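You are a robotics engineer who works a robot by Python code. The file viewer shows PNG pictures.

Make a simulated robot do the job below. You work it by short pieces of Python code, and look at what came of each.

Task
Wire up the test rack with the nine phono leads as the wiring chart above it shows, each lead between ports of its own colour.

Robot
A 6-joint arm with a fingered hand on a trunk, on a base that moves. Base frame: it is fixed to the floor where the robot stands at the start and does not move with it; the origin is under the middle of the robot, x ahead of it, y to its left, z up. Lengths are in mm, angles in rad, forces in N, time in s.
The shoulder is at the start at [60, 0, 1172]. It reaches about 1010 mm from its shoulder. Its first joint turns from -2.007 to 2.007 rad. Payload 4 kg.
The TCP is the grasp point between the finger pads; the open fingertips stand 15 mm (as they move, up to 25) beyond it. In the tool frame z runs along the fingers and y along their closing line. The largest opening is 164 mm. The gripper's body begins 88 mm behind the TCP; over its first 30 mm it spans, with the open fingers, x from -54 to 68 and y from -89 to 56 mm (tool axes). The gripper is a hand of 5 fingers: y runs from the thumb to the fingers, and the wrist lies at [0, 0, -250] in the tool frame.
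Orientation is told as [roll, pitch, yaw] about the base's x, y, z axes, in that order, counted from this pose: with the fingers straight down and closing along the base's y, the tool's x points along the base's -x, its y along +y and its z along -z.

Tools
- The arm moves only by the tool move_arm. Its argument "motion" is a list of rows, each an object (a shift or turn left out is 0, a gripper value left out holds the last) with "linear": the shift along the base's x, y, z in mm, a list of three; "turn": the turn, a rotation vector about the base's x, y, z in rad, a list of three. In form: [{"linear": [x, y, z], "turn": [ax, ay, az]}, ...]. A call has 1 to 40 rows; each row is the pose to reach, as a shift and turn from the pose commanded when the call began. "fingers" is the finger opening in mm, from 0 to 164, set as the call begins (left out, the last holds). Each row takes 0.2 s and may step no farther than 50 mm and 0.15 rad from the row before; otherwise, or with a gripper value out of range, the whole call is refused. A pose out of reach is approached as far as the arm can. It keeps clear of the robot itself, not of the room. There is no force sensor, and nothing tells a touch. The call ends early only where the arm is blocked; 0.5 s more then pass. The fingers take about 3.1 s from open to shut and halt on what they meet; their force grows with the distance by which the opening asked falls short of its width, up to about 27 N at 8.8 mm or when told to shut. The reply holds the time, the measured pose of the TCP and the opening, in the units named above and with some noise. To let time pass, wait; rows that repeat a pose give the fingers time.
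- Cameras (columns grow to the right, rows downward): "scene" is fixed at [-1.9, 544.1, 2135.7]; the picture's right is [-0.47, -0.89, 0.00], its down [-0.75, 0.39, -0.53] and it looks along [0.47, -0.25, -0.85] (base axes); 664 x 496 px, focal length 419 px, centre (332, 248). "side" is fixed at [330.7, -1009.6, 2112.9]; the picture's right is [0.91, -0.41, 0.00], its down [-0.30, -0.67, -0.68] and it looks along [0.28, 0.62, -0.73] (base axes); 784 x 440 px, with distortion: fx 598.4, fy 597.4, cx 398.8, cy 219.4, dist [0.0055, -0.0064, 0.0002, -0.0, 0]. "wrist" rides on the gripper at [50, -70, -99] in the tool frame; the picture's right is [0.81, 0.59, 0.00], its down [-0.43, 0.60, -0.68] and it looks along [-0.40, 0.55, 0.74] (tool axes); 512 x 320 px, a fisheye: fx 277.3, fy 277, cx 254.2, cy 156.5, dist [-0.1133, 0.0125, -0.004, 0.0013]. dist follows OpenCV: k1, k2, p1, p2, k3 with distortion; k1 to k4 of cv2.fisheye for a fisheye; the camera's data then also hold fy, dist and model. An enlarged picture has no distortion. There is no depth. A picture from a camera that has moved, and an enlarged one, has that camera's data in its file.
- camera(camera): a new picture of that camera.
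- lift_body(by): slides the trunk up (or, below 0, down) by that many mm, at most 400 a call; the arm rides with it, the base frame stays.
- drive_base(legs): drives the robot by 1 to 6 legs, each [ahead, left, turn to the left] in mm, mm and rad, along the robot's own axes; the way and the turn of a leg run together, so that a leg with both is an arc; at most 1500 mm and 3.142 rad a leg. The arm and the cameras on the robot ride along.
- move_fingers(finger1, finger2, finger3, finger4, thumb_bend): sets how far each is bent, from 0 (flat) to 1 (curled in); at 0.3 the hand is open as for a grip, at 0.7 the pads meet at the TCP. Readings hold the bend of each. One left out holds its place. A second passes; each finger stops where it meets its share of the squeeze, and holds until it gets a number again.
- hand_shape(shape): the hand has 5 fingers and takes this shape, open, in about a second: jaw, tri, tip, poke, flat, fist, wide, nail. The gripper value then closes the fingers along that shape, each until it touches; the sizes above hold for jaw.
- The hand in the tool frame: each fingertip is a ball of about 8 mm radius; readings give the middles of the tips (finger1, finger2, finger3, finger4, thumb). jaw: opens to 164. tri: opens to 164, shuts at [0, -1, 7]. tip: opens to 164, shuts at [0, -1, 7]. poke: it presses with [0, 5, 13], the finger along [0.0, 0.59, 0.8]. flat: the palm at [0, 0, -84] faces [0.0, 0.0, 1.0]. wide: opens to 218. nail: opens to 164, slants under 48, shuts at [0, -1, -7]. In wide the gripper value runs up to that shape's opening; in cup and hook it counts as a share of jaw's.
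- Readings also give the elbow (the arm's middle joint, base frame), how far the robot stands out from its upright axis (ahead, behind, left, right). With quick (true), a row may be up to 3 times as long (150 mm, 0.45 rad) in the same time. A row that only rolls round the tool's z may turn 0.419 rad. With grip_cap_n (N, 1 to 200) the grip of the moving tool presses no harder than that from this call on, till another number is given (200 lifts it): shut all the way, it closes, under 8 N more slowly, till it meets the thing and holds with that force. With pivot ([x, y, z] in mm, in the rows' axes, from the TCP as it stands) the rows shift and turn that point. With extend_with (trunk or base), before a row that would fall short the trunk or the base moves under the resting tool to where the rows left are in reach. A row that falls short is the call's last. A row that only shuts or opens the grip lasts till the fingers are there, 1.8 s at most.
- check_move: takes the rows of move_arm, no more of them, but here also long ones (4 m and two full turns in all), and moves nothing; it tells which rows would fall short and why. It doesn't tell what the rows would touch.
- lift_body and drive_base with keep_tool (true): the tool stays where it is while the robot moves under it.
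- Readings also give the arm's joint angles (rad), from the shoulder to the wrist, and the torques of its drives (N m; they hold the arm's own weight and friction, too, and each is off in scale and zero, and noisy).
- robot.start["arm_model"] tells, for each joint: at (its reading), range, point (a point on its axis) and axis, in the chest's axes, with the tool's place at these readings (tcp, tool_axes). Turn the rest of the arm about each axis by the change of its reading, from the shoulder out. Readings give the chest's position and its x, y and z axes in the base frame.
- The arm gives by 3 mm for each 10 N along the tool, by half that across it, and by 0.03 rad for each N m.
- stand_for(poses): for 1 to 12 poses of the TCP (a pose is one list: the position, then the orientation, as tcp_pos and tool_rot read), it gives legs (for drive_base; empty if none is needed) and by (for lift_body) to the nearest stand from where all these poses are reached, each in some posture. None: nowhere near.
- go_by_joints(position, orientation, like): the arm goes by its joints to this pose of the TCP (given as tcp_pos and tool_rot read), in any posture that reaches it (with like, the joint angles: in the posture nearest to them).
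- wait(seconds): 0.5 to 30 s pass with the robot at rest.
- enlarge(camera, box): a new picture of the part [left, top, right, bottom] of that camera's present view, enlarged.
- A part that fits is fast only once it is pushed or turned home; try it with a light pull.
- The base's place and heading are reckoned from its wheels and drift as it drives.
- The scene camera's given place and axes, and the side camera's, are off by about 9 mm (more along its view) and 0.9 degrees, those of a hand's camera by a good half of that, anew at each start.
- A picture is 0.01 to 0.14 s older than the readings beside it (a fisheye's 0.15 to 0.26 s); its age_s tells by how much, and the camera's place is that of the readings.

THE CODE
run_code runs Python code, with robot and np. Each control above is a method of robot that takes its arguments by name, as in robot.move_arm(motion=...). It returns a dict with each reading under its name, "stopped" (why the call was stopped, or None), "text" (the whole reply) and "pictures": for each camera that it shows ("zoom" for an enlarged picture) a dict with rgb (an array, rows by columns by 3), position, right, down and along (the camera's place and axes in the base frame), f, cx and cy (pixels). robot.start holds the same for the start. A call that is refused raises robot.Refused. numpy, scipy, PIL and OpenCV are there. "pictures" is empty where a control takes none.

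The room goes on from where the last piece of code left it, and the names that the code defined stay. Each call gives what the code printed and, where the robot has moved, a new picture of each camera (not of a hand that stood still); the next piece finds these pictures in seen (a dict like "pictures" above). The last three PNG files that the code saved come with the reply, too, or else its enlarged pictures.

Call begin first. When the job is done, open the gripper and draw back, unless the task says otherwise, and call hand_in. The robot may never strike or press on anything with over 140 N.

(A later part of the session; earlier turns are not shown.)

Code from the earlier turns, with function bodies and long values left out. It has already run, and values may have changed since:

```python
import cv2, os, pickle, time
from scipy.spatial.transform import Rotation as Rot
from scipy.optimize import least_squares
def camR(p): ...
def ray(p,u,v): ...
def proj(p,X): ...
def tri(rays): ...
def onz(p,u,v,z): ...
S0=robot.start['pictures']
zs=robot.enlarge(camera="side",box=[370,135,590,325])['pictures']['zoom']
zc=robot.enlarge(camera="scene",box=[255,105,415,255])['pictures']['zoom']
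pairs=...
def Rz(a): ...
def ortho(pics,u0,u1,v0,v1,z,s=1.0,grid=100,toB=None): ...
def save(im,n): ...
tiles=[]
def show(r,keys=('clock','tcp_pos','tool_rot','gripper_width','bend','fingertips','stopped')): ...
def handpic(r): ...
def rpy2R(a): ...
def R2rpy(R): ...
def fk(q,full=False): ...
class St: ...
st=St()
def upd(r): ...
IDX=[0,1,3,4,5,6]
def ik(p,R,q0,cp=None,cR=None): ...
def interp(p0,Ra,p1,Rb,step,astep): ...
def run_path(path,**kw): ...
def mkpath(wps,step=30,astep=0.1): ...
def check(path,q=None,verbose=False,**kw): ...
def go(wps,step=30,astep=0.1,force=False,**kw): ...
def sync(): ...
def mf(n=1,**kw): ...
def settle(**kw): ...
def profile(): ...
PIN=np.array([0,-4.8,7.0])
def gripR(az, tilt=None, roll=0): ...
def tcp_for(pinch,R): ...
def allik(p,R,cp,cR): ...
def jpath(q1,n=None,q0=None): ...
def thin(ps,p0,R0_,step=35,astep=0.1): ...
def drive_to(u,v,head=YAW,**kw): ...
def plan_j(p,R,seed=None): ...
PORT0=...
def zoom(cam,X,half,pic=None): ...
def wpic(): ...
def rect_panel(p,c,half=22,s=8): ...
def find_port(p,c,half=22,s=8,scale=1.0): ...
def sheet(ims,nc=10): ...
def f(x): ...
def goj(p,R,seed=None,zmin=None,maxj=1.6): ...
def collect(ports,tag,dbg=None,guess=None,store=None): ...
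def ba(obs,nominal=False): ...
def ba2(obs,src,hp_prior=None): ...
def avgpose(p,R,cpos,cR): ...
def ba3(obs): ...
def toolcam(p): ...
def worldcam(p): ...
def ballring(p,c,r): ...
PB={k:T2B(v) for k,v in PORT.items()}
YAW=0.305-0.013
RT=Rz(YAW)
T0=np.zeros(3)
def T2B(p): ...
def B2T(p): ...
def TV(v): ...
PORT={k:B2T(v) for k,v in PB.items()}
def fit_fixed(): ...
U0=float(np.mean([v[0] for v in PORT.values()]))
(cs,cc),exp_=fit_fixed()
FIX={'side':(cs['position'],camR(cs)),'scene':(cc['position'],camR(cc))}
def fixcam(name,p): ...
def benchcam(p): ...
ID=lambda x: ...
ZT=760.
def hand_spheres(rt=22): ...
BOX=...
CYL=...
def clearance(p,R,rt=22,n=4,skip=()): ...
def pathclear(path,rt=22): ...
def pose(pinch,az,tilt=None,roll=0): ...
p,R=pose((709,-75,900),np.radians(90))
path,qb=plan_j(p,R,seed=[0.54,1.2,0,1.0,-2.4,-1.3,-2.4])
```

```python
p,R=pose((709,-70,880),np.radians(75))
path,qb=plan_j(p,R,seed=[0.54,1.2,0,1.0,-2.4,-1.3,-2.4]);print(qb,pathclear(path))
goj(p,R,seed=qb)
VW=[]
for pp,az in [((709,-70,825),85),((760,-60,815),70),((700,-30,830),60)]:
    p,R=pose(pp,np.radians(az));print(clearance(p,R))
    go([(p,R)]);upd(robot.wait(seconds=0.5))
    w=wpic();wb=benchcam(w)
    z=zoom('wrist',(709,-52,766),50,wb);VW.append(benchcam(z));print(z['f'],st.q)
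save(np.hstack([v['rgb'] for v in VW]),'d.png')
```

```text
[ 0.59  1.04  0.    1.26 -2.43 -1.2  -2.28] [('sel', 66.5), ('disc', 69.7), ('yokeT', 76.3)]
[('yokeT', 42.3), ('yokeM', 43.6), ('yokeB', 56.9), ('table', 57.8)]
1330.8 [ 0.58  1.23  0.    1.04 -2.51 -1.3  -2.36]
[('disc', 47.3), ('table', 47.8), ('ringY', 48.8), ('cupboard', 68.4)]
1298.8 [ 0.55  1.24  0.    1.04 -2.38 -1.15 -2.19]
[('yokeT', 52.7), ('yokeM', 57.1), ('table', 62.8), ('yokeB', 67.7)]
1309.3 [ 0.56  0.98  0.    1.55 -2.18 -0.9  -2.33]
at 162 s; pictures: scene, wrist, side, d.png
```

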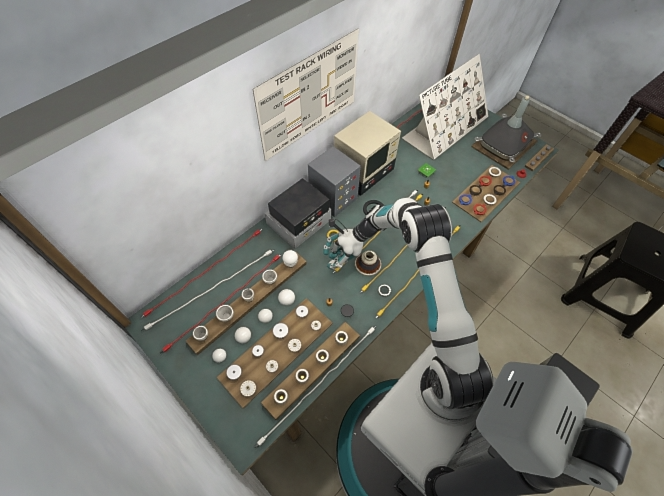

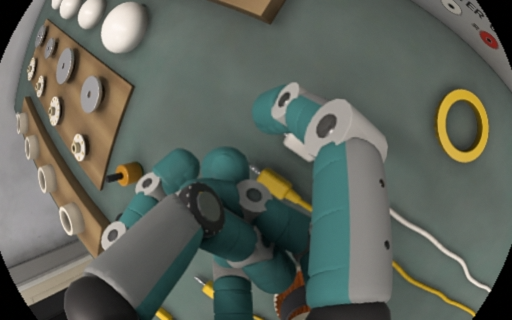

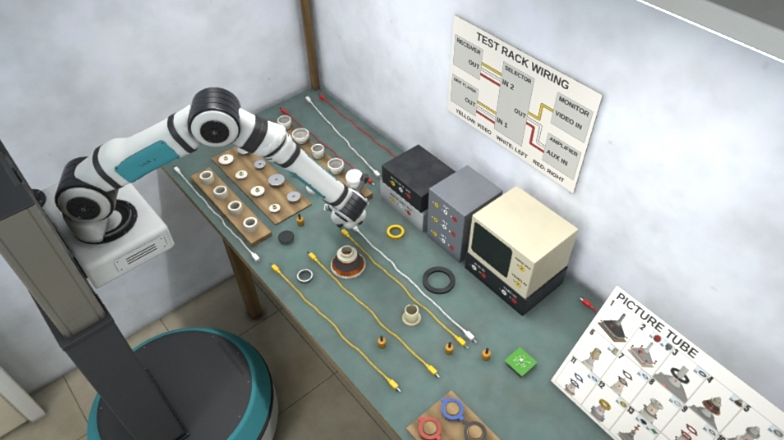

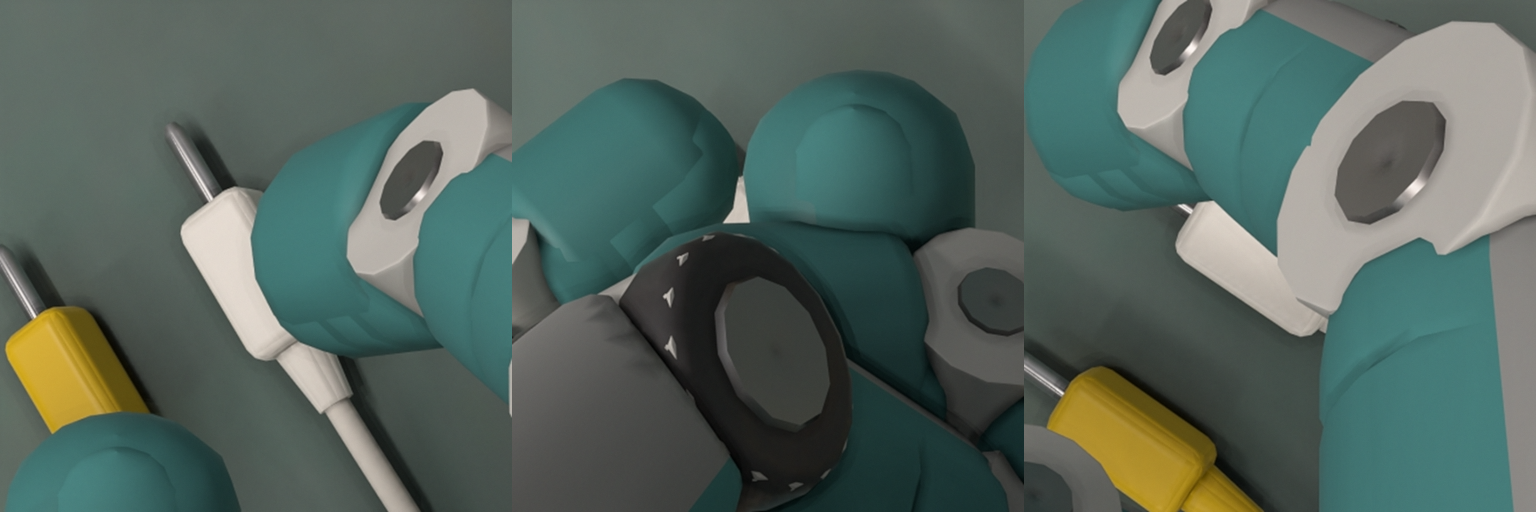

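```python
W0=toolcam(wpic())
def view_pose(X,az,pix,dist,tilt=None,roll=0):
    R=gripR(az,tilt,roll);o,d=ray(W0,*pix)
    return T2B(X)-R@(o+d*dist),R
VW=[]
X=(709,-52,766)
for az,pix,dist,tl in [(80,(200,70),170,40),(60,(90,110),190,35),(40,(330,50),170,45),(20,(440,130),170,40)]:
    p,R=view_pose(X,np.radians(az),pix,dist,np.radians(tl))
    path=mkpath([(st.cmdp+[0,0,25],None),(p+[0,0,25],R),(p,R)]);pc=pathclear(path,30);print(B2T(p),pc,check(path))
    if pc[0][1]<15 or check(path)[2]<0.02: continue
    run_path(path);upd(robot.wait(seconds=0.5))
    w=wpic();wb=benchcam(w)
    z=zoom('wrist',X,50,wb);VW.append(benchcam(z));print(z['f'],st.q)
save(np.hstack([v['rgb'] for v in VW]),'d.png')
```

```text
[ 702.01 -114.8   788.96] [('yokeM', 9.7), ('yokeB', 16.6), ('yokeT', 17.0)] (array([ 0.63,  1.33,  0.  ,  0.95, -2.49, -1.27, -2.35]), np.float64(2.1390636542081302e-15), np.float64(0.1303481619001321), np.float64(0.16953802432107978))
[ 733.36 -157.17  759.26] [('table', -9.7), ('ringY', -6.7), ('yokeM', 22.6)] (array([ 0.66,  1.36,  0.  ,  0.95, -2.42, -1.04, -2.13]), np.float64(2.9367518244970396e-15), np.float64(0.3619625985666317), np.float64(0.14018268470595663))
[633.01 -26.37 808.42] [('yokeT', 25.6), ('yokeM', 27.0), ('yokeB', 36.1)] (array([ 0.62,  0.91,  0.  ,  1.93, -1.63, -0.75, -2.7 ]), np.float64(1.6202956559496427e-15), np.float64(0.30170690699451885), np.float64(0.15252155262690126))
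924.2 [ 0.63  0.9   0.    1.93 -1.64 -0.76 -2.69]
[705.3   62.46 808.3 ] [('pot4', 29.6), ('d1', 35.5), ('table', 40.4)] (array([ 0.28,  0.86,  0.  ,  1.98, -0.94, -0.48, -2.76]), np.float64(2.4924681228686418e-15), np.float64(0.24546375189419845), np.float64(0.17947631749383308))
563.1 [ 0.28  0.85  0.    1.98 -0.95 -0.48 -2.75]
at 167 s; pictures: scene, wrist, side, d.png
```

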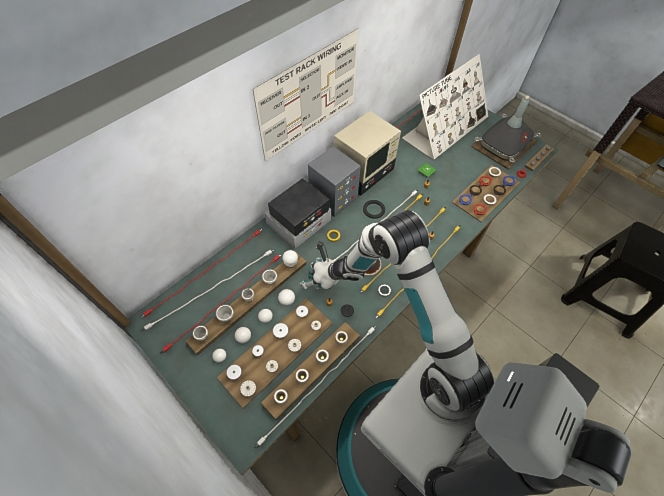

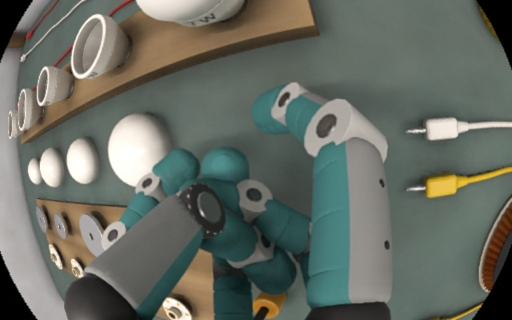

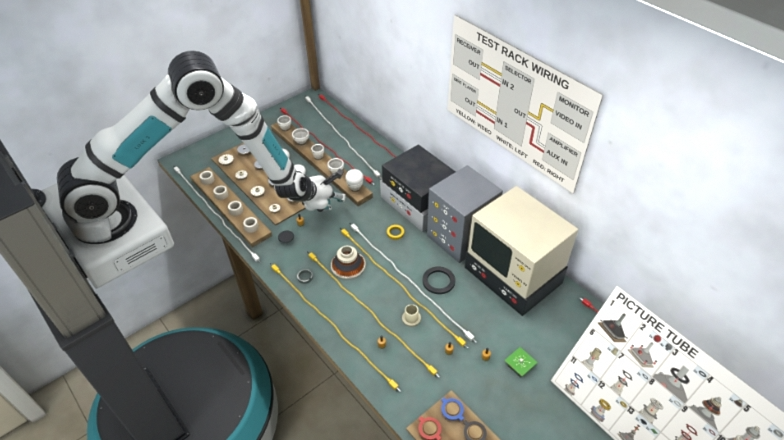

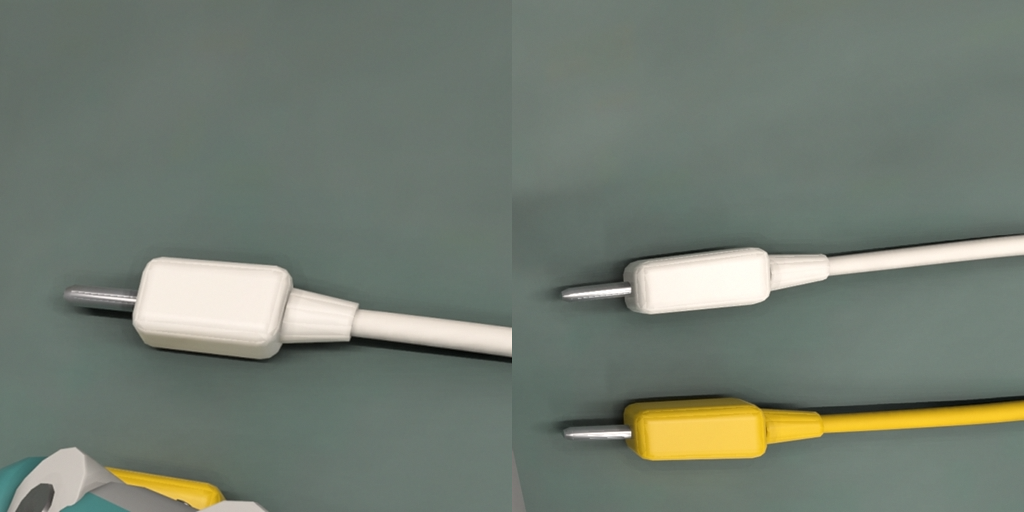

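```python
from scipy.ndimage import map_coordinates, gaussian_filter1d, gaussian_filter
DIM=dict(L=24.,W=13.,H=13.,rc=2.2,Lp=12.,rp=1.6,Lb=12.,r1=4.8,r2=3.3)
def sil(c,Rm,cam,D):
    # silhouette samples: list of (function-of-dims local point), 2D normal, part
    o=Rm.T@(np.array(cam['position'])-c)
    half=np.array([D['L'],D['W'],D['H']])/2-D['rc']
    sg=np.array([[a,b,e] for a in(-1,1) for b in(-1,1) for e in(-1,1)],float);cor=sg*half
    v=-o/np.linalg.norm(o);a=np.cross(v,[0.1,0.2,1]);a/=np.linalg.norm(a);b=np.cross(v,a)
    uv=np.stack([(cor-o)@a,(cor-o)@b],1)/((cor-o)@v)[:,None]
    h=cv2.convexHull(uv.astype(np.float32),returnPoints=False).ravel();out=[];ns=[]
    for i,j in zip(h,np.roll(h,-1)):
        n=np.cross(cor[i]-o,cor[j]-o);n/=np.linalg.norm(n)
        if n@cor[i]<0:n=-n
        ns.append(n);m=max(2,int(np.linalg.norm(cor[i]-cor[j])/1.0))
        for t in np.linspace(0,1,m): out.append(('body',sg[i]*(1-t)+sg[j]*t,n))
    for k,i in enumerate(h):
        n=ns[k-1]+ns[k];out.append(('body',sg[i],n/np.linalg.norm(n)))
    n=np.cross([1,0,0],o);n/=np.linalg.norm(n)
    for s_ in(1,-1):
        for t in np.linspace(0.1,0.72,9): out.append(('pin',t,s_*n))
        for t in np.linspace(0.2,0.9,8): out.append(('boot',t,s_*n))
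    e=np.array([1.,0,0])-v*v[0];e/=np.linalg.norm(e)
    for an in(-0.3,0,0.3): out.append(('tip',1,e*np.cos(an)+n*np.sin(an)))
    return out
def locpt(s,D):
    k,t,n=s
    if k=='body': return t*(np.array([D['L'],D['W'],D['H']])/2-D['rc'])+n*D['rc']
    if k=='pin': return np.array([D['L']/2+t*D['Lp'],0,0])+n*D['rp']
    if k=='tip': return np.array([D['L']/2+D['Lp']-1.1,0,0])+n*1.1
    if k=='boot': return np.array([-D['L']/2-t*D['Lb'],0,0])+n*(D['r1']*(1-t)+D['r2']*t)
def colscore(rgb,col):
    r,g,b=[rgb[...,i].astype(np.float32) for i in range(3)];s=r+g+b+30
    if col=='Y': return np.clip(((np.minimum(r,g)-b)/s-0.06)/0.12,0,1)
    if col=='R': return np.clip(((r-np.maximum(g,b))/s-0.04)/0.14,0,1)
    return None
def hidden(P,o,D):
    # local points hidden by / lying over the plug's own other parts (seen from o)
    t=np.linspace(-25,25,101)[None,:,None];d=P-o;d/=np.linalg.norm(d,axis=1)[:,None]
    Q=P[:,None]+t*d[:,None];half=np.array([D['L'],D['W'],D['H']])/2-D['rc']
    db=(np.linalg.norm(np.maximum(np.abs(Q)-half,0),axis=2)-D['rc']).min(1)
    rr=np.hypot(Q[...,1],Q[...,2]);x=Q[...,0]
    dp=np.where(x>0,rr-D['rp'],99).min(1);dbt=np.where(x<0,rr-D['r1'],99).min(1)
    return db,np.minimum(dp,dbt)
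def measure_edges(c,Rm,cam,D,col,rng,occ=()):
    S=sil(c,Rm,cam,D);P=np.array([locpt(s,D) for s in S]);N=np.array([s[2] for s in S])
    o=Rm.T@(np.array(cam['position'])-c);db,do=hidden(P,o,D)
    X=c+P@Rm.T;uv=proj(cam,X);n2=proj(cam,X+N@Rm.T*0.2)-uv;ppm=np.linalg.norm(n2,axis=1)/0.2;n2/=np.linalg.norm(n2,axis=1)[:,None]
    if '_f' not in cam: cam['_f']=gaussian_filter(cam['rgb'].astype(np.float32),(0.7,0.7,0))
    img=cam['_f'];H,W=img.shape[:2];res=[]
    for i,s in enumerate(S):
        if s[0]=='body' and do[i]<0.8: continue
        if s[0]!='body' and db[i]<0.8: continue
        oc=np.array(cam['position']);d=X[i]-oc;dist=np.linalg.norm(d);d/=dist
        if any((q-oc)@d<dist and np.linalg.norm(np.cross(q-oc,d))<r_ for q,r_ in occ): continue
        tt=np.arange(-rng-0.6,rng+0.6,0.05);q=uv[i]+np.outer(tt*ppm[i],n2[i])
        if q.min()<1 or q[:,0].max()>W-2 or q[:,1].max()>H-2: continue
        prof=np.stack([map_coordinates(img[...,k],[q[:,1],q[:,0]],order=1) for k in range(3)],1)
        if s[0] in('body','boot'):
            cs_=colscore(prof,col)
            if cs_ is None:
                # white: warm and bright against a darker or greener ground
                cs_=np.clip((prof[:,0]-prof[:,1]+6)/10,0,1)*0.4+np.clip(prof[:,0]/255,0,0.7)
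            g=-gaussian_filter1d(cs_,3,order=1)*20;thr=0.25
        else:
            m=(prof[:,0]-prof[:,1])/(prof.sum(1)+40)
            g=-gaussian_filter1d(m,3,order=1)*20*18;thr=0.25
        g=g*np.exp(-0.5*(tt/(rng*0.9))**2);j=g[6:-6].argmax()+6
        if g[j]<thr: continue
        res.append((s,q[j],n2[i],ppm[i]))
    return res
def draw_plug(cam,c,Rm,D=None,meas=None):
    D=D or DIM;im=cam['rgb'].copy();S=sil(c,Rm,cam,D);uv=proj(cam,c+np.array([locpt(s,D) for s in S])@Rm.T)
    for u in uv: cv2.circle(im,(int(round(u[0])),int(round(u[1]))),1,(0,80,255),-1)
    for m in meas or []: im[int(round(m[1][1])),int(round(m[1][0]))]=(255,0,255)
    return im
def fit_plug(cams,c0,R0_,col,sig=(5,5,5,0.3,0.3,0.3),dims=(),occ=(),rngs=(3,2,1.2,0.7,0.5),start=None,extra=None):
    D=dict(DIM);x=np.r_[np.zeros(6) if start is None else start,[D[k] for k in dims]];sig=np.array(sig,float)
    def un(x):
        D2=dict(DIM);D2.update({k:x[6+i] for i,k in enumerate(dims)})
        return c0+R0_@x[:3],R0_@Rot.from_rotvec(x[3:6]).as_matrix(),D2
    for rng in rngs:
        c,Rm,D=un(x);M=[measure_edges(c,Rm,cam,D,col,rng,occ) for cam in cams]
        def f(x):
            c,Rm,D=un(x);res=[]
            for cam,ms in zip(cams,M):
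                if not ms: continue
                uv=proj(cam,c+np.array([locpt(m[0],D) for m in ms])@Rm.T)
                e=((uv-np.array([m[1] for m in ms]))*np.array([m[2] for m in ms])).sum(1)/np.array([m[3] for m in ms])
                sc=max(0.12,rng*0.2);e=e/sc;res.append(np.sign(e)*np.sqrt(np.log1p(e*e))*min(1,0.3/sc))
            res.append(x[:6]/sig)
            if extra: res.append(extra(c,Rm))
            return np.concatenate(res)
        s=least_squares(f,x,x_scale=np.r_[1,1,1,.05,.05,.05,np.ones(len(dims))]);x=s.x
    c,Rm,D=un(x);n=sum(len(m) for m in M)
    return dict(c=c,R=Rm,D=D,M=M,x=x,n=n,good=int((np.abs(s.fun[:n])<1).sum()),cov=np.linalg.pinv(s.jac.T@s.jac))
tip,e=tri([ray(VW[0],65,296),ray(VW[1],561-512,294)]);bt,e2=tri([ray(VW[0],354,322),ray(VW[1],828-512,266)]);print(tip,e,bt,e2,np.linalg.norm(tip-bt))
def plugR(az): return Rz(az)
az=np.arctan2(*(tip-bt)[[1,0]])
F=fit_plug(VW,(tip+bt)/2,Rz(az),'W',dims=('L','W','H','rc','Lp','rp','r1','r2'))
print(F['c'],Rot.from_matrix(F['R']).as_euler('ZYX',degrees=True),F['D'],F['n'],F['good'])
save(np.hstack([draw_plug(v,F['c'],F['R'],F['D'],m) for v,m in zip(VW,F['M'])]),'d.png')
```

```text
[709.61 -26.81 766.51] [0.9195964568880753, 0.9195964568880688] [709.04 -74.21 768.19] [0.8009589070954849, 0.8009589070953611] 47.42967452342492
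[709.6  -52.19 764.54] [89.35 -1.51 -0.88] {'L': np.float64(25.543090138019792), 'W': np.float64(12.158446818437973), 'H': np.float64(12.745881092311283), 'rc': np.float64(2.5539120513690903), 'Lp': np.float64(13.969129061901016), 'rp': np.float64(1.5061083610320978), 'Lb': 12.0, 'r1': np.float64(4.125726461156803), 'r2': np.float64(2.6403801208456463)} 163 140
at 167 s; pictures: d.png
```

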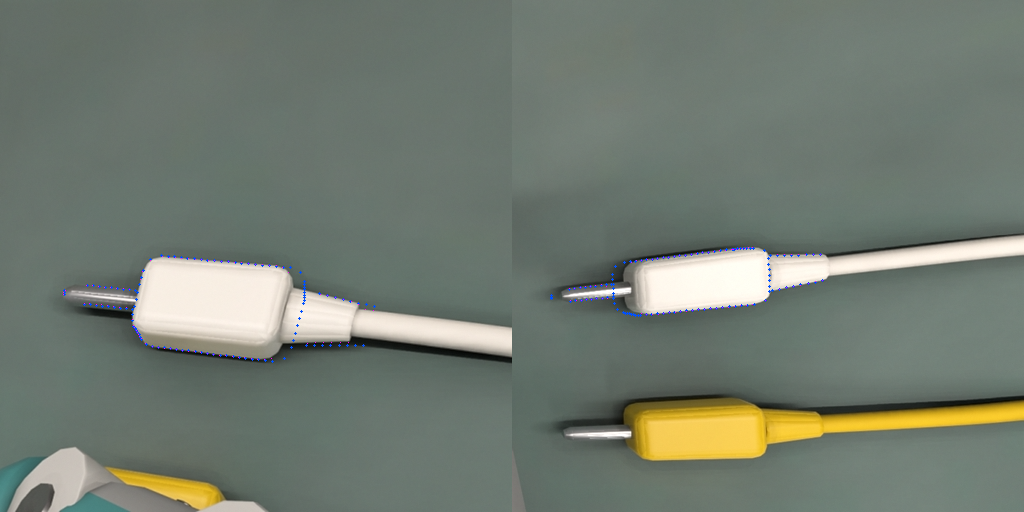

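```python
DIM.update(L=24,W=12,H=12,rc=2.4,Lp=12,rp=1.5,Lb=12,r1=4.2,r2=2.8)
ims=[]
for v,tp,bp,col in [(VW[0],(65,296),(354,322),'W'),(VW[1],(49,294),(316,266),'W'),(VW[1],(51,432),(310,421),'Y')]:
    a=onz(v,*tp,766.5);b=onz(v,*bp,766.5);az=np.arctan2(*(a-b)[[1,0]]);print(a,b,np.linalg.norm(a-b))
    F=fit_plug([v],(a+b)/2,Rz(az),col,sig=(3,3,0.01,0.01,0.01,0.1),dims=('L','W','H','rc','Lp','rp','r1','r2'),rngs=(1.5,1,0.7,0.5))
    print(F['c'],Rot.from_matrix(F['R']).as_euler('ZYX',degrees=True),{k:round(float(x),2) for k,x in F['D'].items()},F['n'],F['good'])
    im=draw_plug(v,F['c'],F['R'],F['D'],F['M'][0]);cy=int(proj(v,F['c'])[0][1]);ims.append(cv2.resize(im[cy-70:cy+70,20:420],None,fx=2,fy=2))
save(np.vstack(ims),'d.png')
```

```text
[708.83 -26.31 766.5 ] [708.86 -73.67 766.5 ] 47.36264303528446
[709.11 -51.68 766.5 ] [89.08 -0.02  0.11] {'L': 24.24, 'W': 12.7, 'H': 11.69, 'rc': 3.46, 'Lp': 13.64, 'rp': 1.36, 'Lb': 12.0, 'r1': 4.22, 'r2': 1.98} 76 72
[710.36 -27.34 766.5 ] [709.56 -75.56 766.5 ] 48.2289090418381
[709.73 -52.59 766.5 ] [89.49  0.05  0.17] {'L': 22.89, 'W': 12.12, 'H': 14.04, 'rc': 2.86, 'Lp': 13.73, 'rp': 1.76, 'Lb': 12.0, 'r1': 4.27, 'r2': 2.51} 89 88
[676.18 -25.28 766.5 ] [676.33 -73.55 766.5 ] 48.26525686963608
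[675.9  -50.38 766.5 ] [90.19  0.27 -0.11] {'L': 23.68, 'W': 12.97, 'H': 13.32, 'rc': 3.88, 'Lp': 13.13, 'rp': 1.63, 'Lb': 12.0, 'r1': 4.47, 'r2': 2.6} 81 77
at 167 s; pictures: d.png
```

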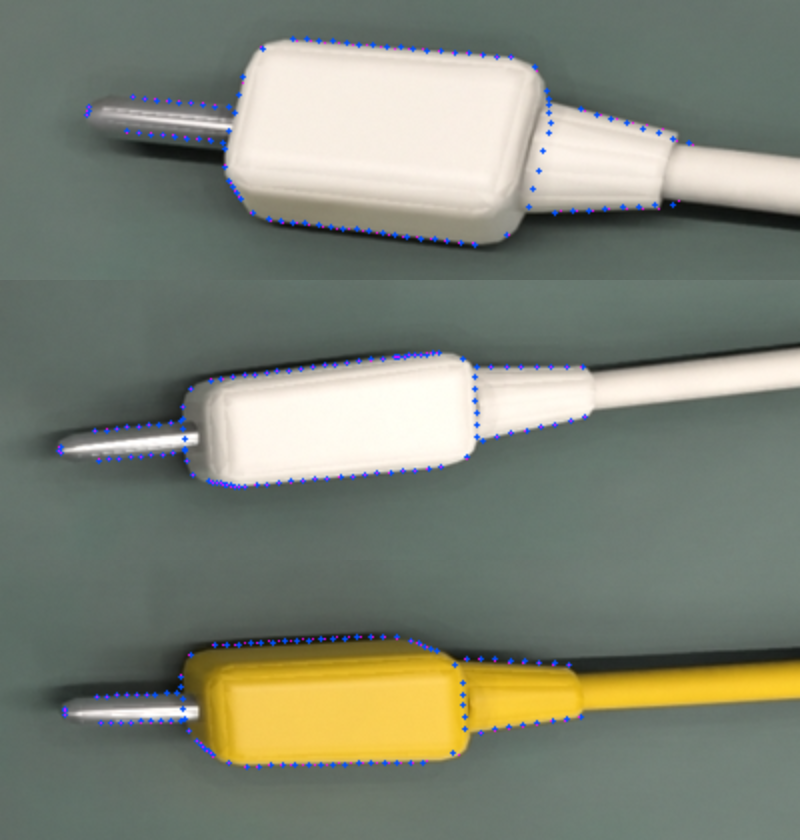

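```python
DIM.update(L=24,W=12.2,H=12.2,rc=2.6,Lp=13.4,rp=1.55,Lb=10,r1=4.3,r2=2.9)
def pinch_now(): return B2T(st.p+st.R@PIN)
def pinch_cmd(): return B2T(st.cmdp+st.cmdR@PIN)
c=np.array([709.4,-52.1,766.]);az=np.radians(89.3)
p,R=pose(c+[0,-1,50],az)
path=mkpath([(st.cmdp+[0,0,20],None),(p,R)]);print(pathclear(path,28),check(path))
run_path(path)
settle(finger1=0.61,finger4=0.61);print(st.tips)
go([pose(c+[0,-1,12],az)],step=15)
for dz in (6,4,3,2,1):
    go([pose(c+[0,-1,dz],az)]);print(dz,pinch_now()-pinch_cmd(),st.tips[[0,3]].ravel(),np.array(st.r['joint torques']))
z=robot.enlarge(camera='wrist',box=[170,50,300,180])
```

```text
[('pot4', 43.7), ('yokeM', 44.0), ('bulb', 44.6)] (array([ 0.55,  1.26,  0.  ,  1.01, -2.53, -1.32, -2.39]), np.float64(2.9494599909685824e-15), np.float64(0.09550538466264524), np.float64(0.21266943524407367))
[[ 24.9  -8.1   7. ]
 [ -6.7 -13.5 -32.7]
 [  4.2 -11.2 -14.6]
 [-25.6  -8.2   7.4]
 [  1.1  30.6 -48.8]]
6 [ 0.3  -0.3  -0.16] [ 24.9  -8.1   7.  -23.6  -8.9   5.6] [ -0.19 -26.68   0.41  -8.15   0.28  -0.51   0.01]
4 [0.82 0.47 0.01] [ 24.9  -8.1   7.  -25.8  -9.1   5.9] [ -0.15 -28.64   0.4   -8.5    0.63  -0.6   -0.04]
3 [ 0.59 -0.3  -1.19] [ 24.9  -8.1   7.  -23.7  -9.    6.2] [  0.18 -28.32   0.44  -8.68   0.56  -0.7   -0.01]
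2 [-0.18  0.56 -0.59] [ 24.9  -8.1   7.  -23.7  -9.    6.2] [ -0.13 -28.24   0.39  -7.93   0.55  -0.7    0.02]
1 [-0.51 -0.89 -0.65] [ 25.2  -8.9   6.5 -23.7  -9.    6.2] [ -0.34 -27.59   0.49  -7.92   0.45  -0.71   0.06]
at 176 s; pictures: scene, wrist, side, 392_zoom.png
```

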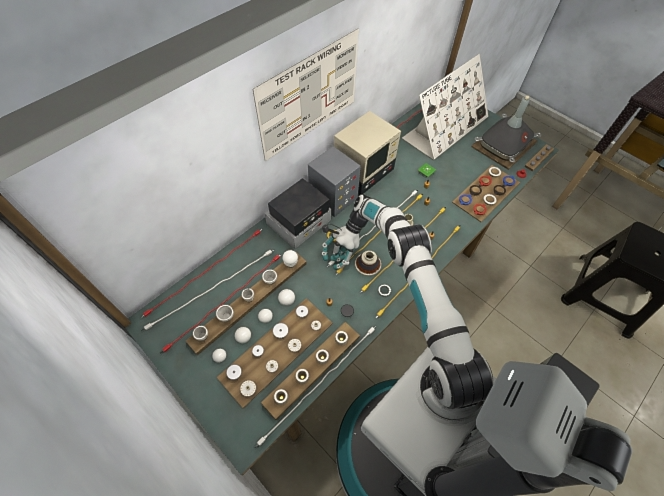

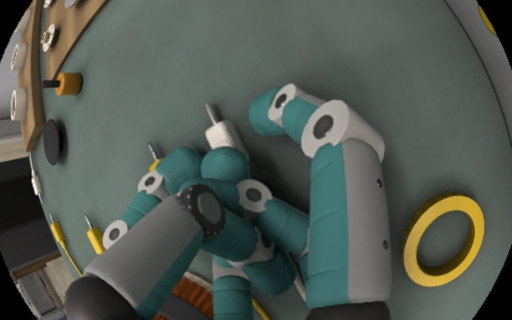

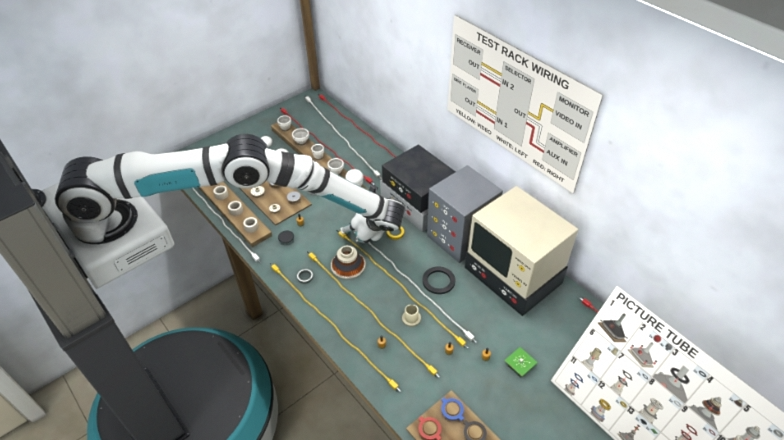

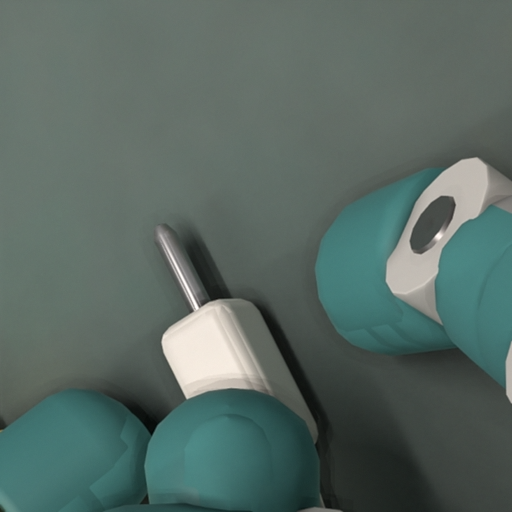

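```python
go([pose(c+[0,-1,1.5],az)])
r=mf(finger1=0.8,finger4=0.8);show(r)
r=upd(robot.wait(seconds=1));show(r)
def inhand(): return robot.enlarge(camera='wrist',box=[175,70,285,180])['pictures']['zoom']
a=inhand()
go([pose(c+[0,-1,10],az)],step=4)
go([pose(c+[0,-1,40],az)],step=10);show(st.r)
b=inhand()
save(np.hstack([a['rgb'],b['rgb']]),'d.png')
```

```text
{'clock': 177.2, 'tcp_pos': [697.3, 145.7, 770.7], 'tool_rot': [-0.701, -0.001, -2.861], 'gripper_width': 57.5, 'bend': [0.63, 0.92, 0.83, 0.72, 1.0], 'fingertips': [[21.4, -7.9, 7.1], [-7.2, -12.6, -32.1], [4.2, -11.2, -14.6], [-8.3, -2.1, -0.4], [0.0, 31.6, -49.5]], 'stopped': None}
{'clock': 178.2, 'tcp_pos': [697.3, 145.7, 770.7], 'tool_rot': [-0.701, -0.001, -2.861], 'gripper_width': 57.4, 'bend': [0.63, 0.92, 0.83, 0.72, 1.0], 'fingertips': [[21.4, -7.9, 7.1], [-7.2, -14.1, -32.7], [4.2, -11.2, -14.6], [-8.3, -2.1, -0.4], [-0.7, 31.6, -48.6]], 'stopped': None}
{'clock': 180.4, 'tcp_pos': [695.9, 144.5, 809.3], 'tool_rot': [-0.698, -0.003, -2.861], 'gripper_width': 55.3, 'bend': [0.64, 0.92, 0.83, 0.74, 1.0], 'fingertips': [[17.3, -3.9, 9.4], [-7.2, -14.1, -32.7], [4.2, -11.2, -14.6], [-6.4, -0.3, -2.6], [-0.7, 31.6, -48.6]], 'stopped': None}
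at 180 s; pictures: scene, wrist, side, d.png
```

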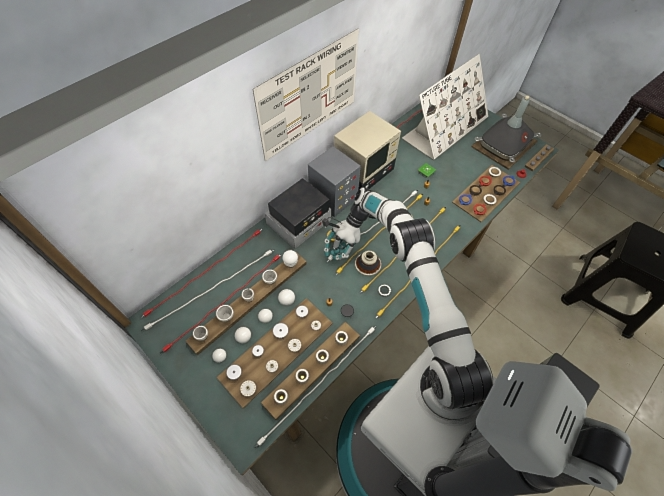

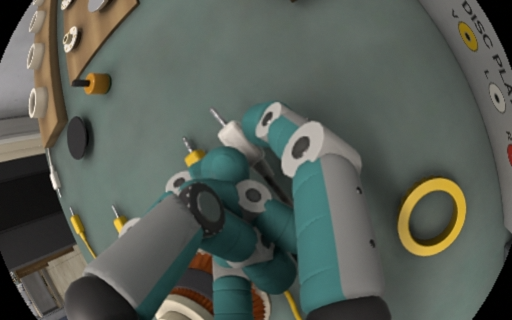

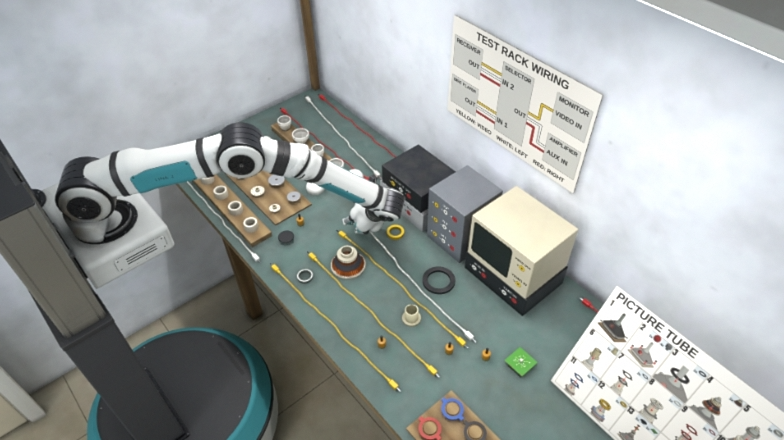

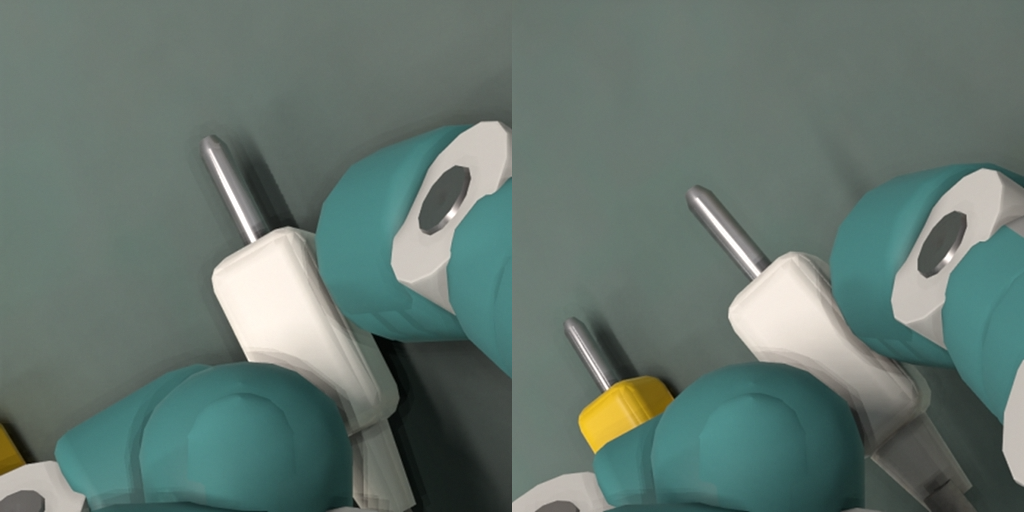

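```python
go([pose(c+[0,-1,10],az)],step=10)
go([pose(c+[0,-1,2.5],az)],step=4)
r=mf(finger1=0.61,finger4=0.61);show(r)
r=upd(robot.wait(seconds=1));show(r)
a=inhand();ab=benchcam(a)
def tipocc(frame='bench'):
    out=[]
    for i,r_ in((0,10.5),(2,10.5),(3,10.5)):
        q=st.tips[i]
        out.append((q if frame=='tool' else B2T(st.p+st.R@q),r_))
    q=st.tips[0]+np.array([6,-2,-7]);out.append((q if frame=='tool' else B2T(st.p+st.R@q),10.5))
    return out
F=fit_plug([ab],c+[4,0,0],Rz(az),'W',sig=(8,8,0.01,0.01,0.01,0.3),occ=tipocc(),rngs=(5,3,2,1.2,0.7,0.5))
print(F['c'],Rot.from_matrix(F['R']).as_euler('ZYX',degrees=True),F['n'],F['good'])
save(draw_plug(ab,F['c'],F['R'],meas=F['M'][0]),'d.png')
```

```text
{'clock': 183.6, 'tcp_pos': [698.6, 144.0, 772.4], 'tool_rot': [-0.701, 0.004, -2.862], 'gripper_width': 61.0, 'bend': [0.6, 0.92, 0.83, 0.62, 1.0], 'fingertips': [[23.2, -9.3, 11.4], [-7.1, -13.4, -32.9], [4.2, -11.2, -14.6], [-27.8, -7.1, 1.3], [0.4, 31.0, -50.0]], 'stopped': None}
{'clock': 184.6, 'tcp_pos': [697.7, 144.3, 771.0], 'tool_rot': [-0.701, 0.0, -2.86], 'gripper_width': 58.5, 'bend': [0.61, 0.92, 0.83, 0.62, 1.0], 'fingertips': [[23.4, -7.4, 8.0], [-8.3, -13.7, -33.2], [4.2, -11.2, -14.6], [-27.8, -7.1, 1.3], [0.4, 31.0, -50.0]], 'stopped': None}
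[712.22 -55.95 766.  ] [97.7   0.01  0.06] 37 16
at 185 s; pictures: scene, wrist, side, d.png
```

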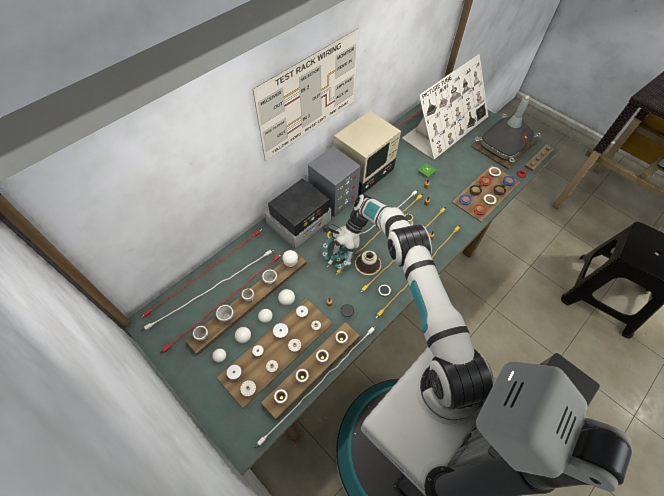

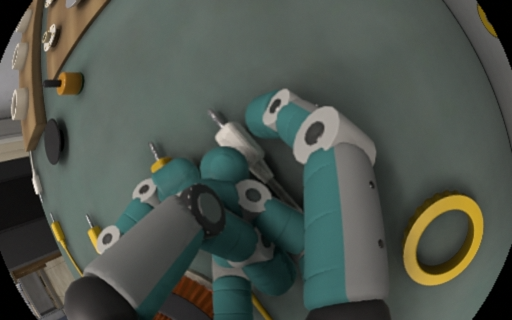

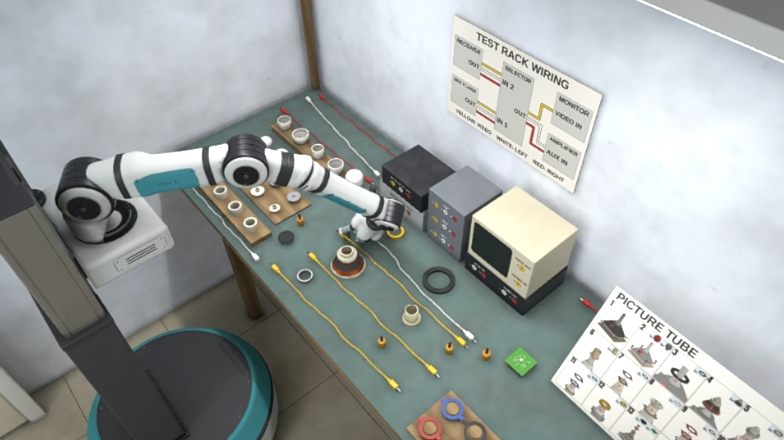

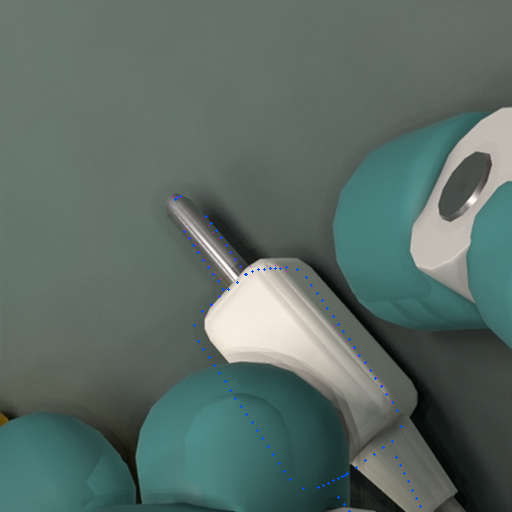

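```python
go([pose(c+[0,-8,15],az)],step=6)
go([pose(c+[0,-35,55],az)],step=20);show(st.r)
settle(finger1=0.55,finger4=0.55);show(st.r)
settle(finger1=0.61,finger4=0.61);show(st.r)
wb=benchcam(wpic());ab=benchcam(zoom('wrist',c,45,wb))
F=fit_plug([ab],c+[4,-2,0],Rz(az+0.15),'W',sig=(8,8,1,0.4,0.01,0.3),occ=tipocc(),rngs=(5,3,2,1.2,0.7,0.5))
print(F['c'],Rot.from_matrix(F['R']).as_euler('ZYX',degrees=True),F['n'],F['good'])
save(draw_plug(ab,F['c'],F['R'],meas=F['M'][0]),'d.png')
```

```text
{'clock': 186.8, 'tcp_pos': [705.7, 111.0, 821.8], 'tool_rot': [-0.698, -0.004, -2.86], 'gripper_width': 58.4, 'bend': [0.61, 0.92, 0.83, 0.61, 1.0], 'fingertips': [[25.5, -8.3, 6.9], [-8.3, -13.7, -33.2], [4.2, -11.2, -14.6], [-24.2, -8.2, 6.6], [-0.1, 31.3, -49.3]], 'stopped': None}
{'clock': 188.3, 'tcp_pos': [705.4, 112.3, 822.5], 'tool_rot': [-0.698, -0.004, -2.86], 'gripper_width': 64.8, 'bend': [0.55, 0.92, 0.83, 0.55, 1.0], 'fingertips': [[37.1, -12.3, 6.1], [-8.3, -13.7, -33.2], [4.2, -11.2, -14.6], [-36.5, -12.0, 6.3], [-0.1, 31.3, -49.3]], 'stopped': None}
{'clock': 189.7, 'tcp_pos': [705.4, 112.3, 822.5], 'tool_rot': [-0.698, -0.004, -2.86], 'gripper_width': 59.1, 'bend': [0.61, 0.92, 0.83, 0.61, 1.0], 'fingertips': [[25.7, -8.6, 6.8], [-8.3, -13.7, -33.2], [4.2, -11.2, -14.6], [-24.6, -7.4, 6.9], [-0.2, 30.7, -49.9]], 'stopped': None}
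[712.18 -54.75 765.91] [102.27  -0.93  16.  ] 56 42
at 190 s; pictures: scene, wrist, side, d.png
```

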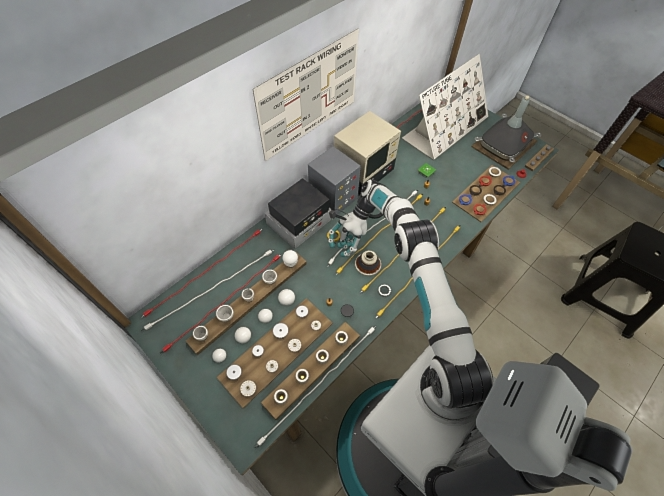

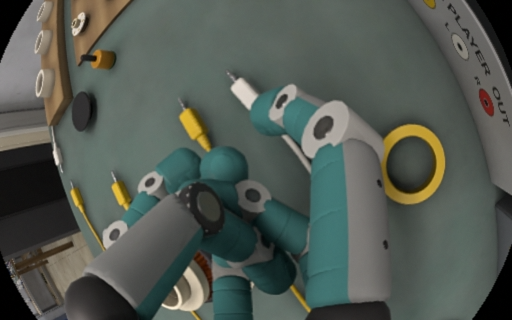

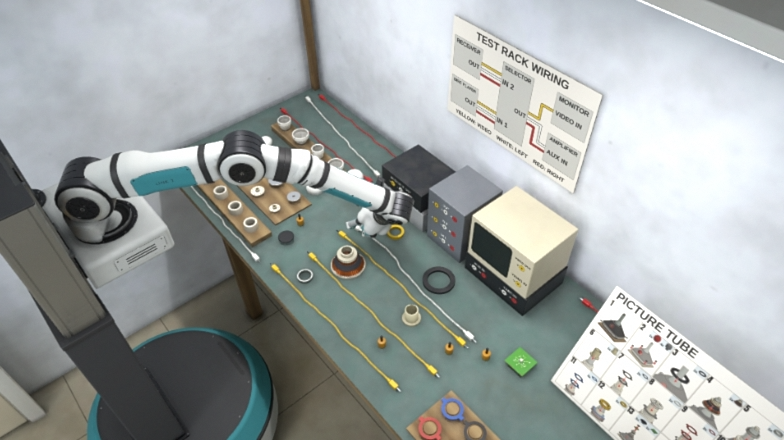

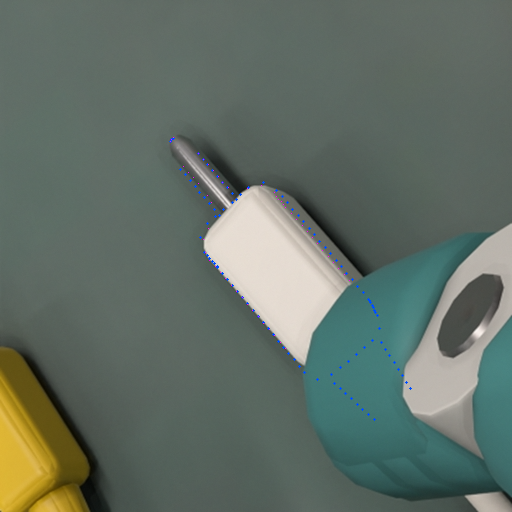

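```python
im=ab['rgb']
for t in range(0,30,2): print(im[235-t//2*1,305+t//2-8+t//2], im[290+t//2,240-t//2+8-t//2+4], im[170-t//2+7,205+t//2-7+t//2])
v=VW[0]['rgb'];print([tuple(int(a) for a in v[y,220]) for y in range(335,365,2)]);print([tuple(int(a) for a in v[y,100]) for y in range(282,314,2)])
```

```text
[192 182 172] [227 218 208] [91 92 90]
[173 166 156] [226 216 207] [170 167 165]
[155 149 140] [222 213 203] [163 158 156]
[176 169 160] [222 214 203] [184 180 178]
[138 134 125] [219 211 201] [120 116 114]
[107 108 100] [203 198 189] [122 119 117]
[102 105  97] [86 91 84] [98 97 94]
[103 105  97] [79 90 83] [77 80 74]
[103 105  97] [80 91 85] [63 71 65]
[101 102  95] [79 91 84] [53 60 56]
[73 74 69] [80 92 85] [32 36 34]
[13 16 14] [81 93 86] [31 35 32]
[26 29 27] [83 96 89] [33 38 35]
[38 42 40] [86 98 91] [38 43 40]
[45 49 47] [86 98 91] [50 57 53]
[(213, 203, 190), (202, 192, 179), (204, 195, 179), (173, 165, 148), (150, 144, 124), (143, 139, 119), (143, 139, 119), (143, 139, 120), (140, 137, 118), (140, 136, 120), (37, 36, 28), (29, 33, 29), (76, 84, 78), (76, 85, 78), (77, 87, 81)]
[(91, 102, 95), (89, 100, 93), (93, 100, 95), (96, 99, 95), (109, 110, 107), (134, 131, 130), (181, 176, 175), (231, 226, 224), (151, 148, 145), (135, 135, 134), (95, 97, 95), (80, 87, 84), (73, 83, 78), (53, 61, 57), (13, 16, 14), (17, 19, 18)]
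at 190 s; pictures: none, as the robot has not moved
```

```python
def colscore(rgb,col):
    r,g,b=[rgb[...,i].astype(np.float32) for i in range(3)];s=r+g+b+30
    if col=='Y': return np.clip(((np.minimum(r,g)-b)/s-0.04)/0.16,0,1)
    if col=='R': return np.clip(((r-np.maximum(g,b))/s-0.02)/0.2,0,1)
    return 0.55*np.clip(((r-b)/(s+30)+0.012)/0.03,0,1)+0.45*np.clip(s/400,0,1)
def eul(R): return Rot.from_matrix(R).as_euler('ZYX',degrees=True)
F=fit_plug([ab],np.array([712.2,-54.7,766]),Rz(np.radians(102)),'W',sig=(8,8,1,0.4,0.01,0.3),occ=tipocc(),rngs=(2,1.2,0.7,0.5))
print(F['c'],eul(F['R']),F['n'],F['good'])
i0=draw_plug(ab,F['c'],F['R'],meas=F['M'][0])
c=F['c'].copy();c[2]=766;az=np.radians(eul(F['R'])[0]);d=np.array([np.cos(az),np.sin(az),0])
settle(finger1=0.635,finger4=0.635)
print(check(mkpath([pose(c-d+[0,0,20],az),pose(c-d+[0,0,2],az)])))
```

```text
[713.05 -54.83 765.99] [103.26  -0.31  -0.67] 58 47
(array([ 0.51,  1.55,  0.  ,  0.56, -2.64, -1.54, -2.45]), np.float64(2.2364094720726832e-15), np.float64(-0.1255973241918309), np.float64(0.10416481588777415))
at 191 s; pictures: scene, wrist, side
```

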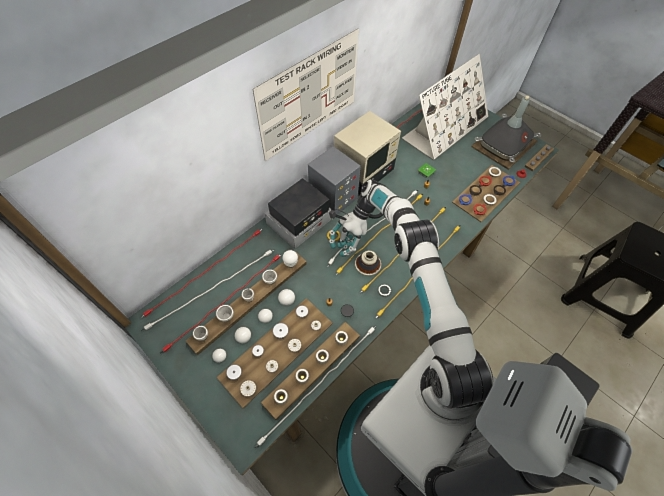

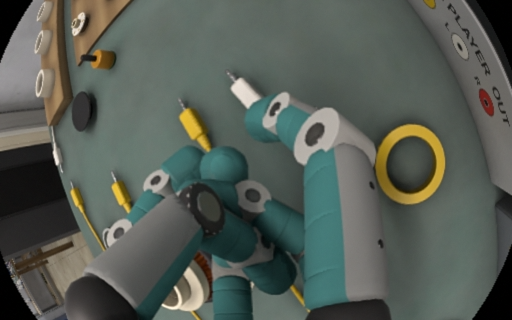

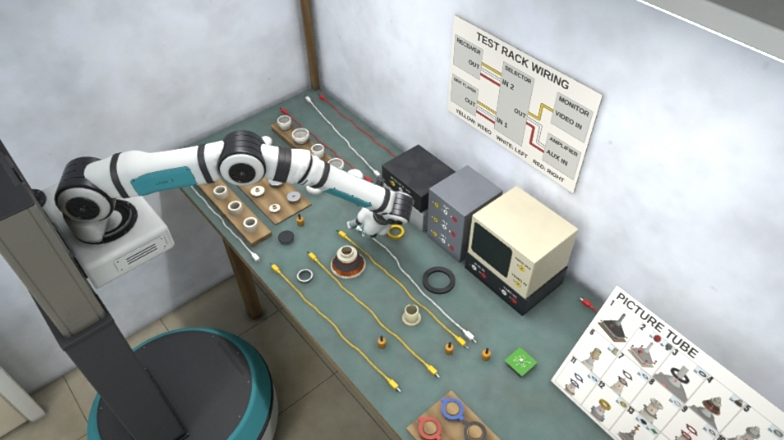

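```python
az=np.radians(93);d=np.array([np.cos(az),np.sin(az),0])
go([pose(c-d+[0,0,20],az)]);go([pose(c-d+[0,0,2.5],az)],step=8);print(st.tips[[0,3]].ravel())
ims=[inhand()['rgb']]
for b in (0.655,0.67,0.685,0.70):
    r=mf(finger1=b,finger4=b);print(b,r['bend'],st.tips[[0,3]].ravel())
ims.append(inhand()['rgb'])
go([pose(c-d+[0,0,10],az)],step=4)
go([pose(c-d+[0,0,40],az)],step=10);print(st.tips[[0,3]].ravel())
b=inhand();ims.append(b['rgb'])
save(np.hstack(ims),'d.png')
```

```text
[ 21.9  -7.3   6.4 -21.1  -7.2   6. ]
0.655 [0.65, 0.92, 0.83, 0.65, 1.0] [ 19.4  -5.6   5.9 -16.4  -6.1   6.8]
0.67 [0.68, 0.92, 0.83, 0.68, 1.0] [ 13.4  -2.9   6.  -11.3  -2.4   5.7]
0.685 [0.68, 0.92, 0.83, 0.67, 1.0] [ 12.3  -2.4   5.7 -12.2  -5.1   6.7]
0.7 [0.67, 0.92, 0.83, 0.66, 1.0] [ 11.4  -3.3   8.5 -13.2  -3.6   9.9]
[  6.8  -8.5   7.2 -10.6   6.3   8. ]
at 200 s; pictures: scene, wrist, side, d.png
```

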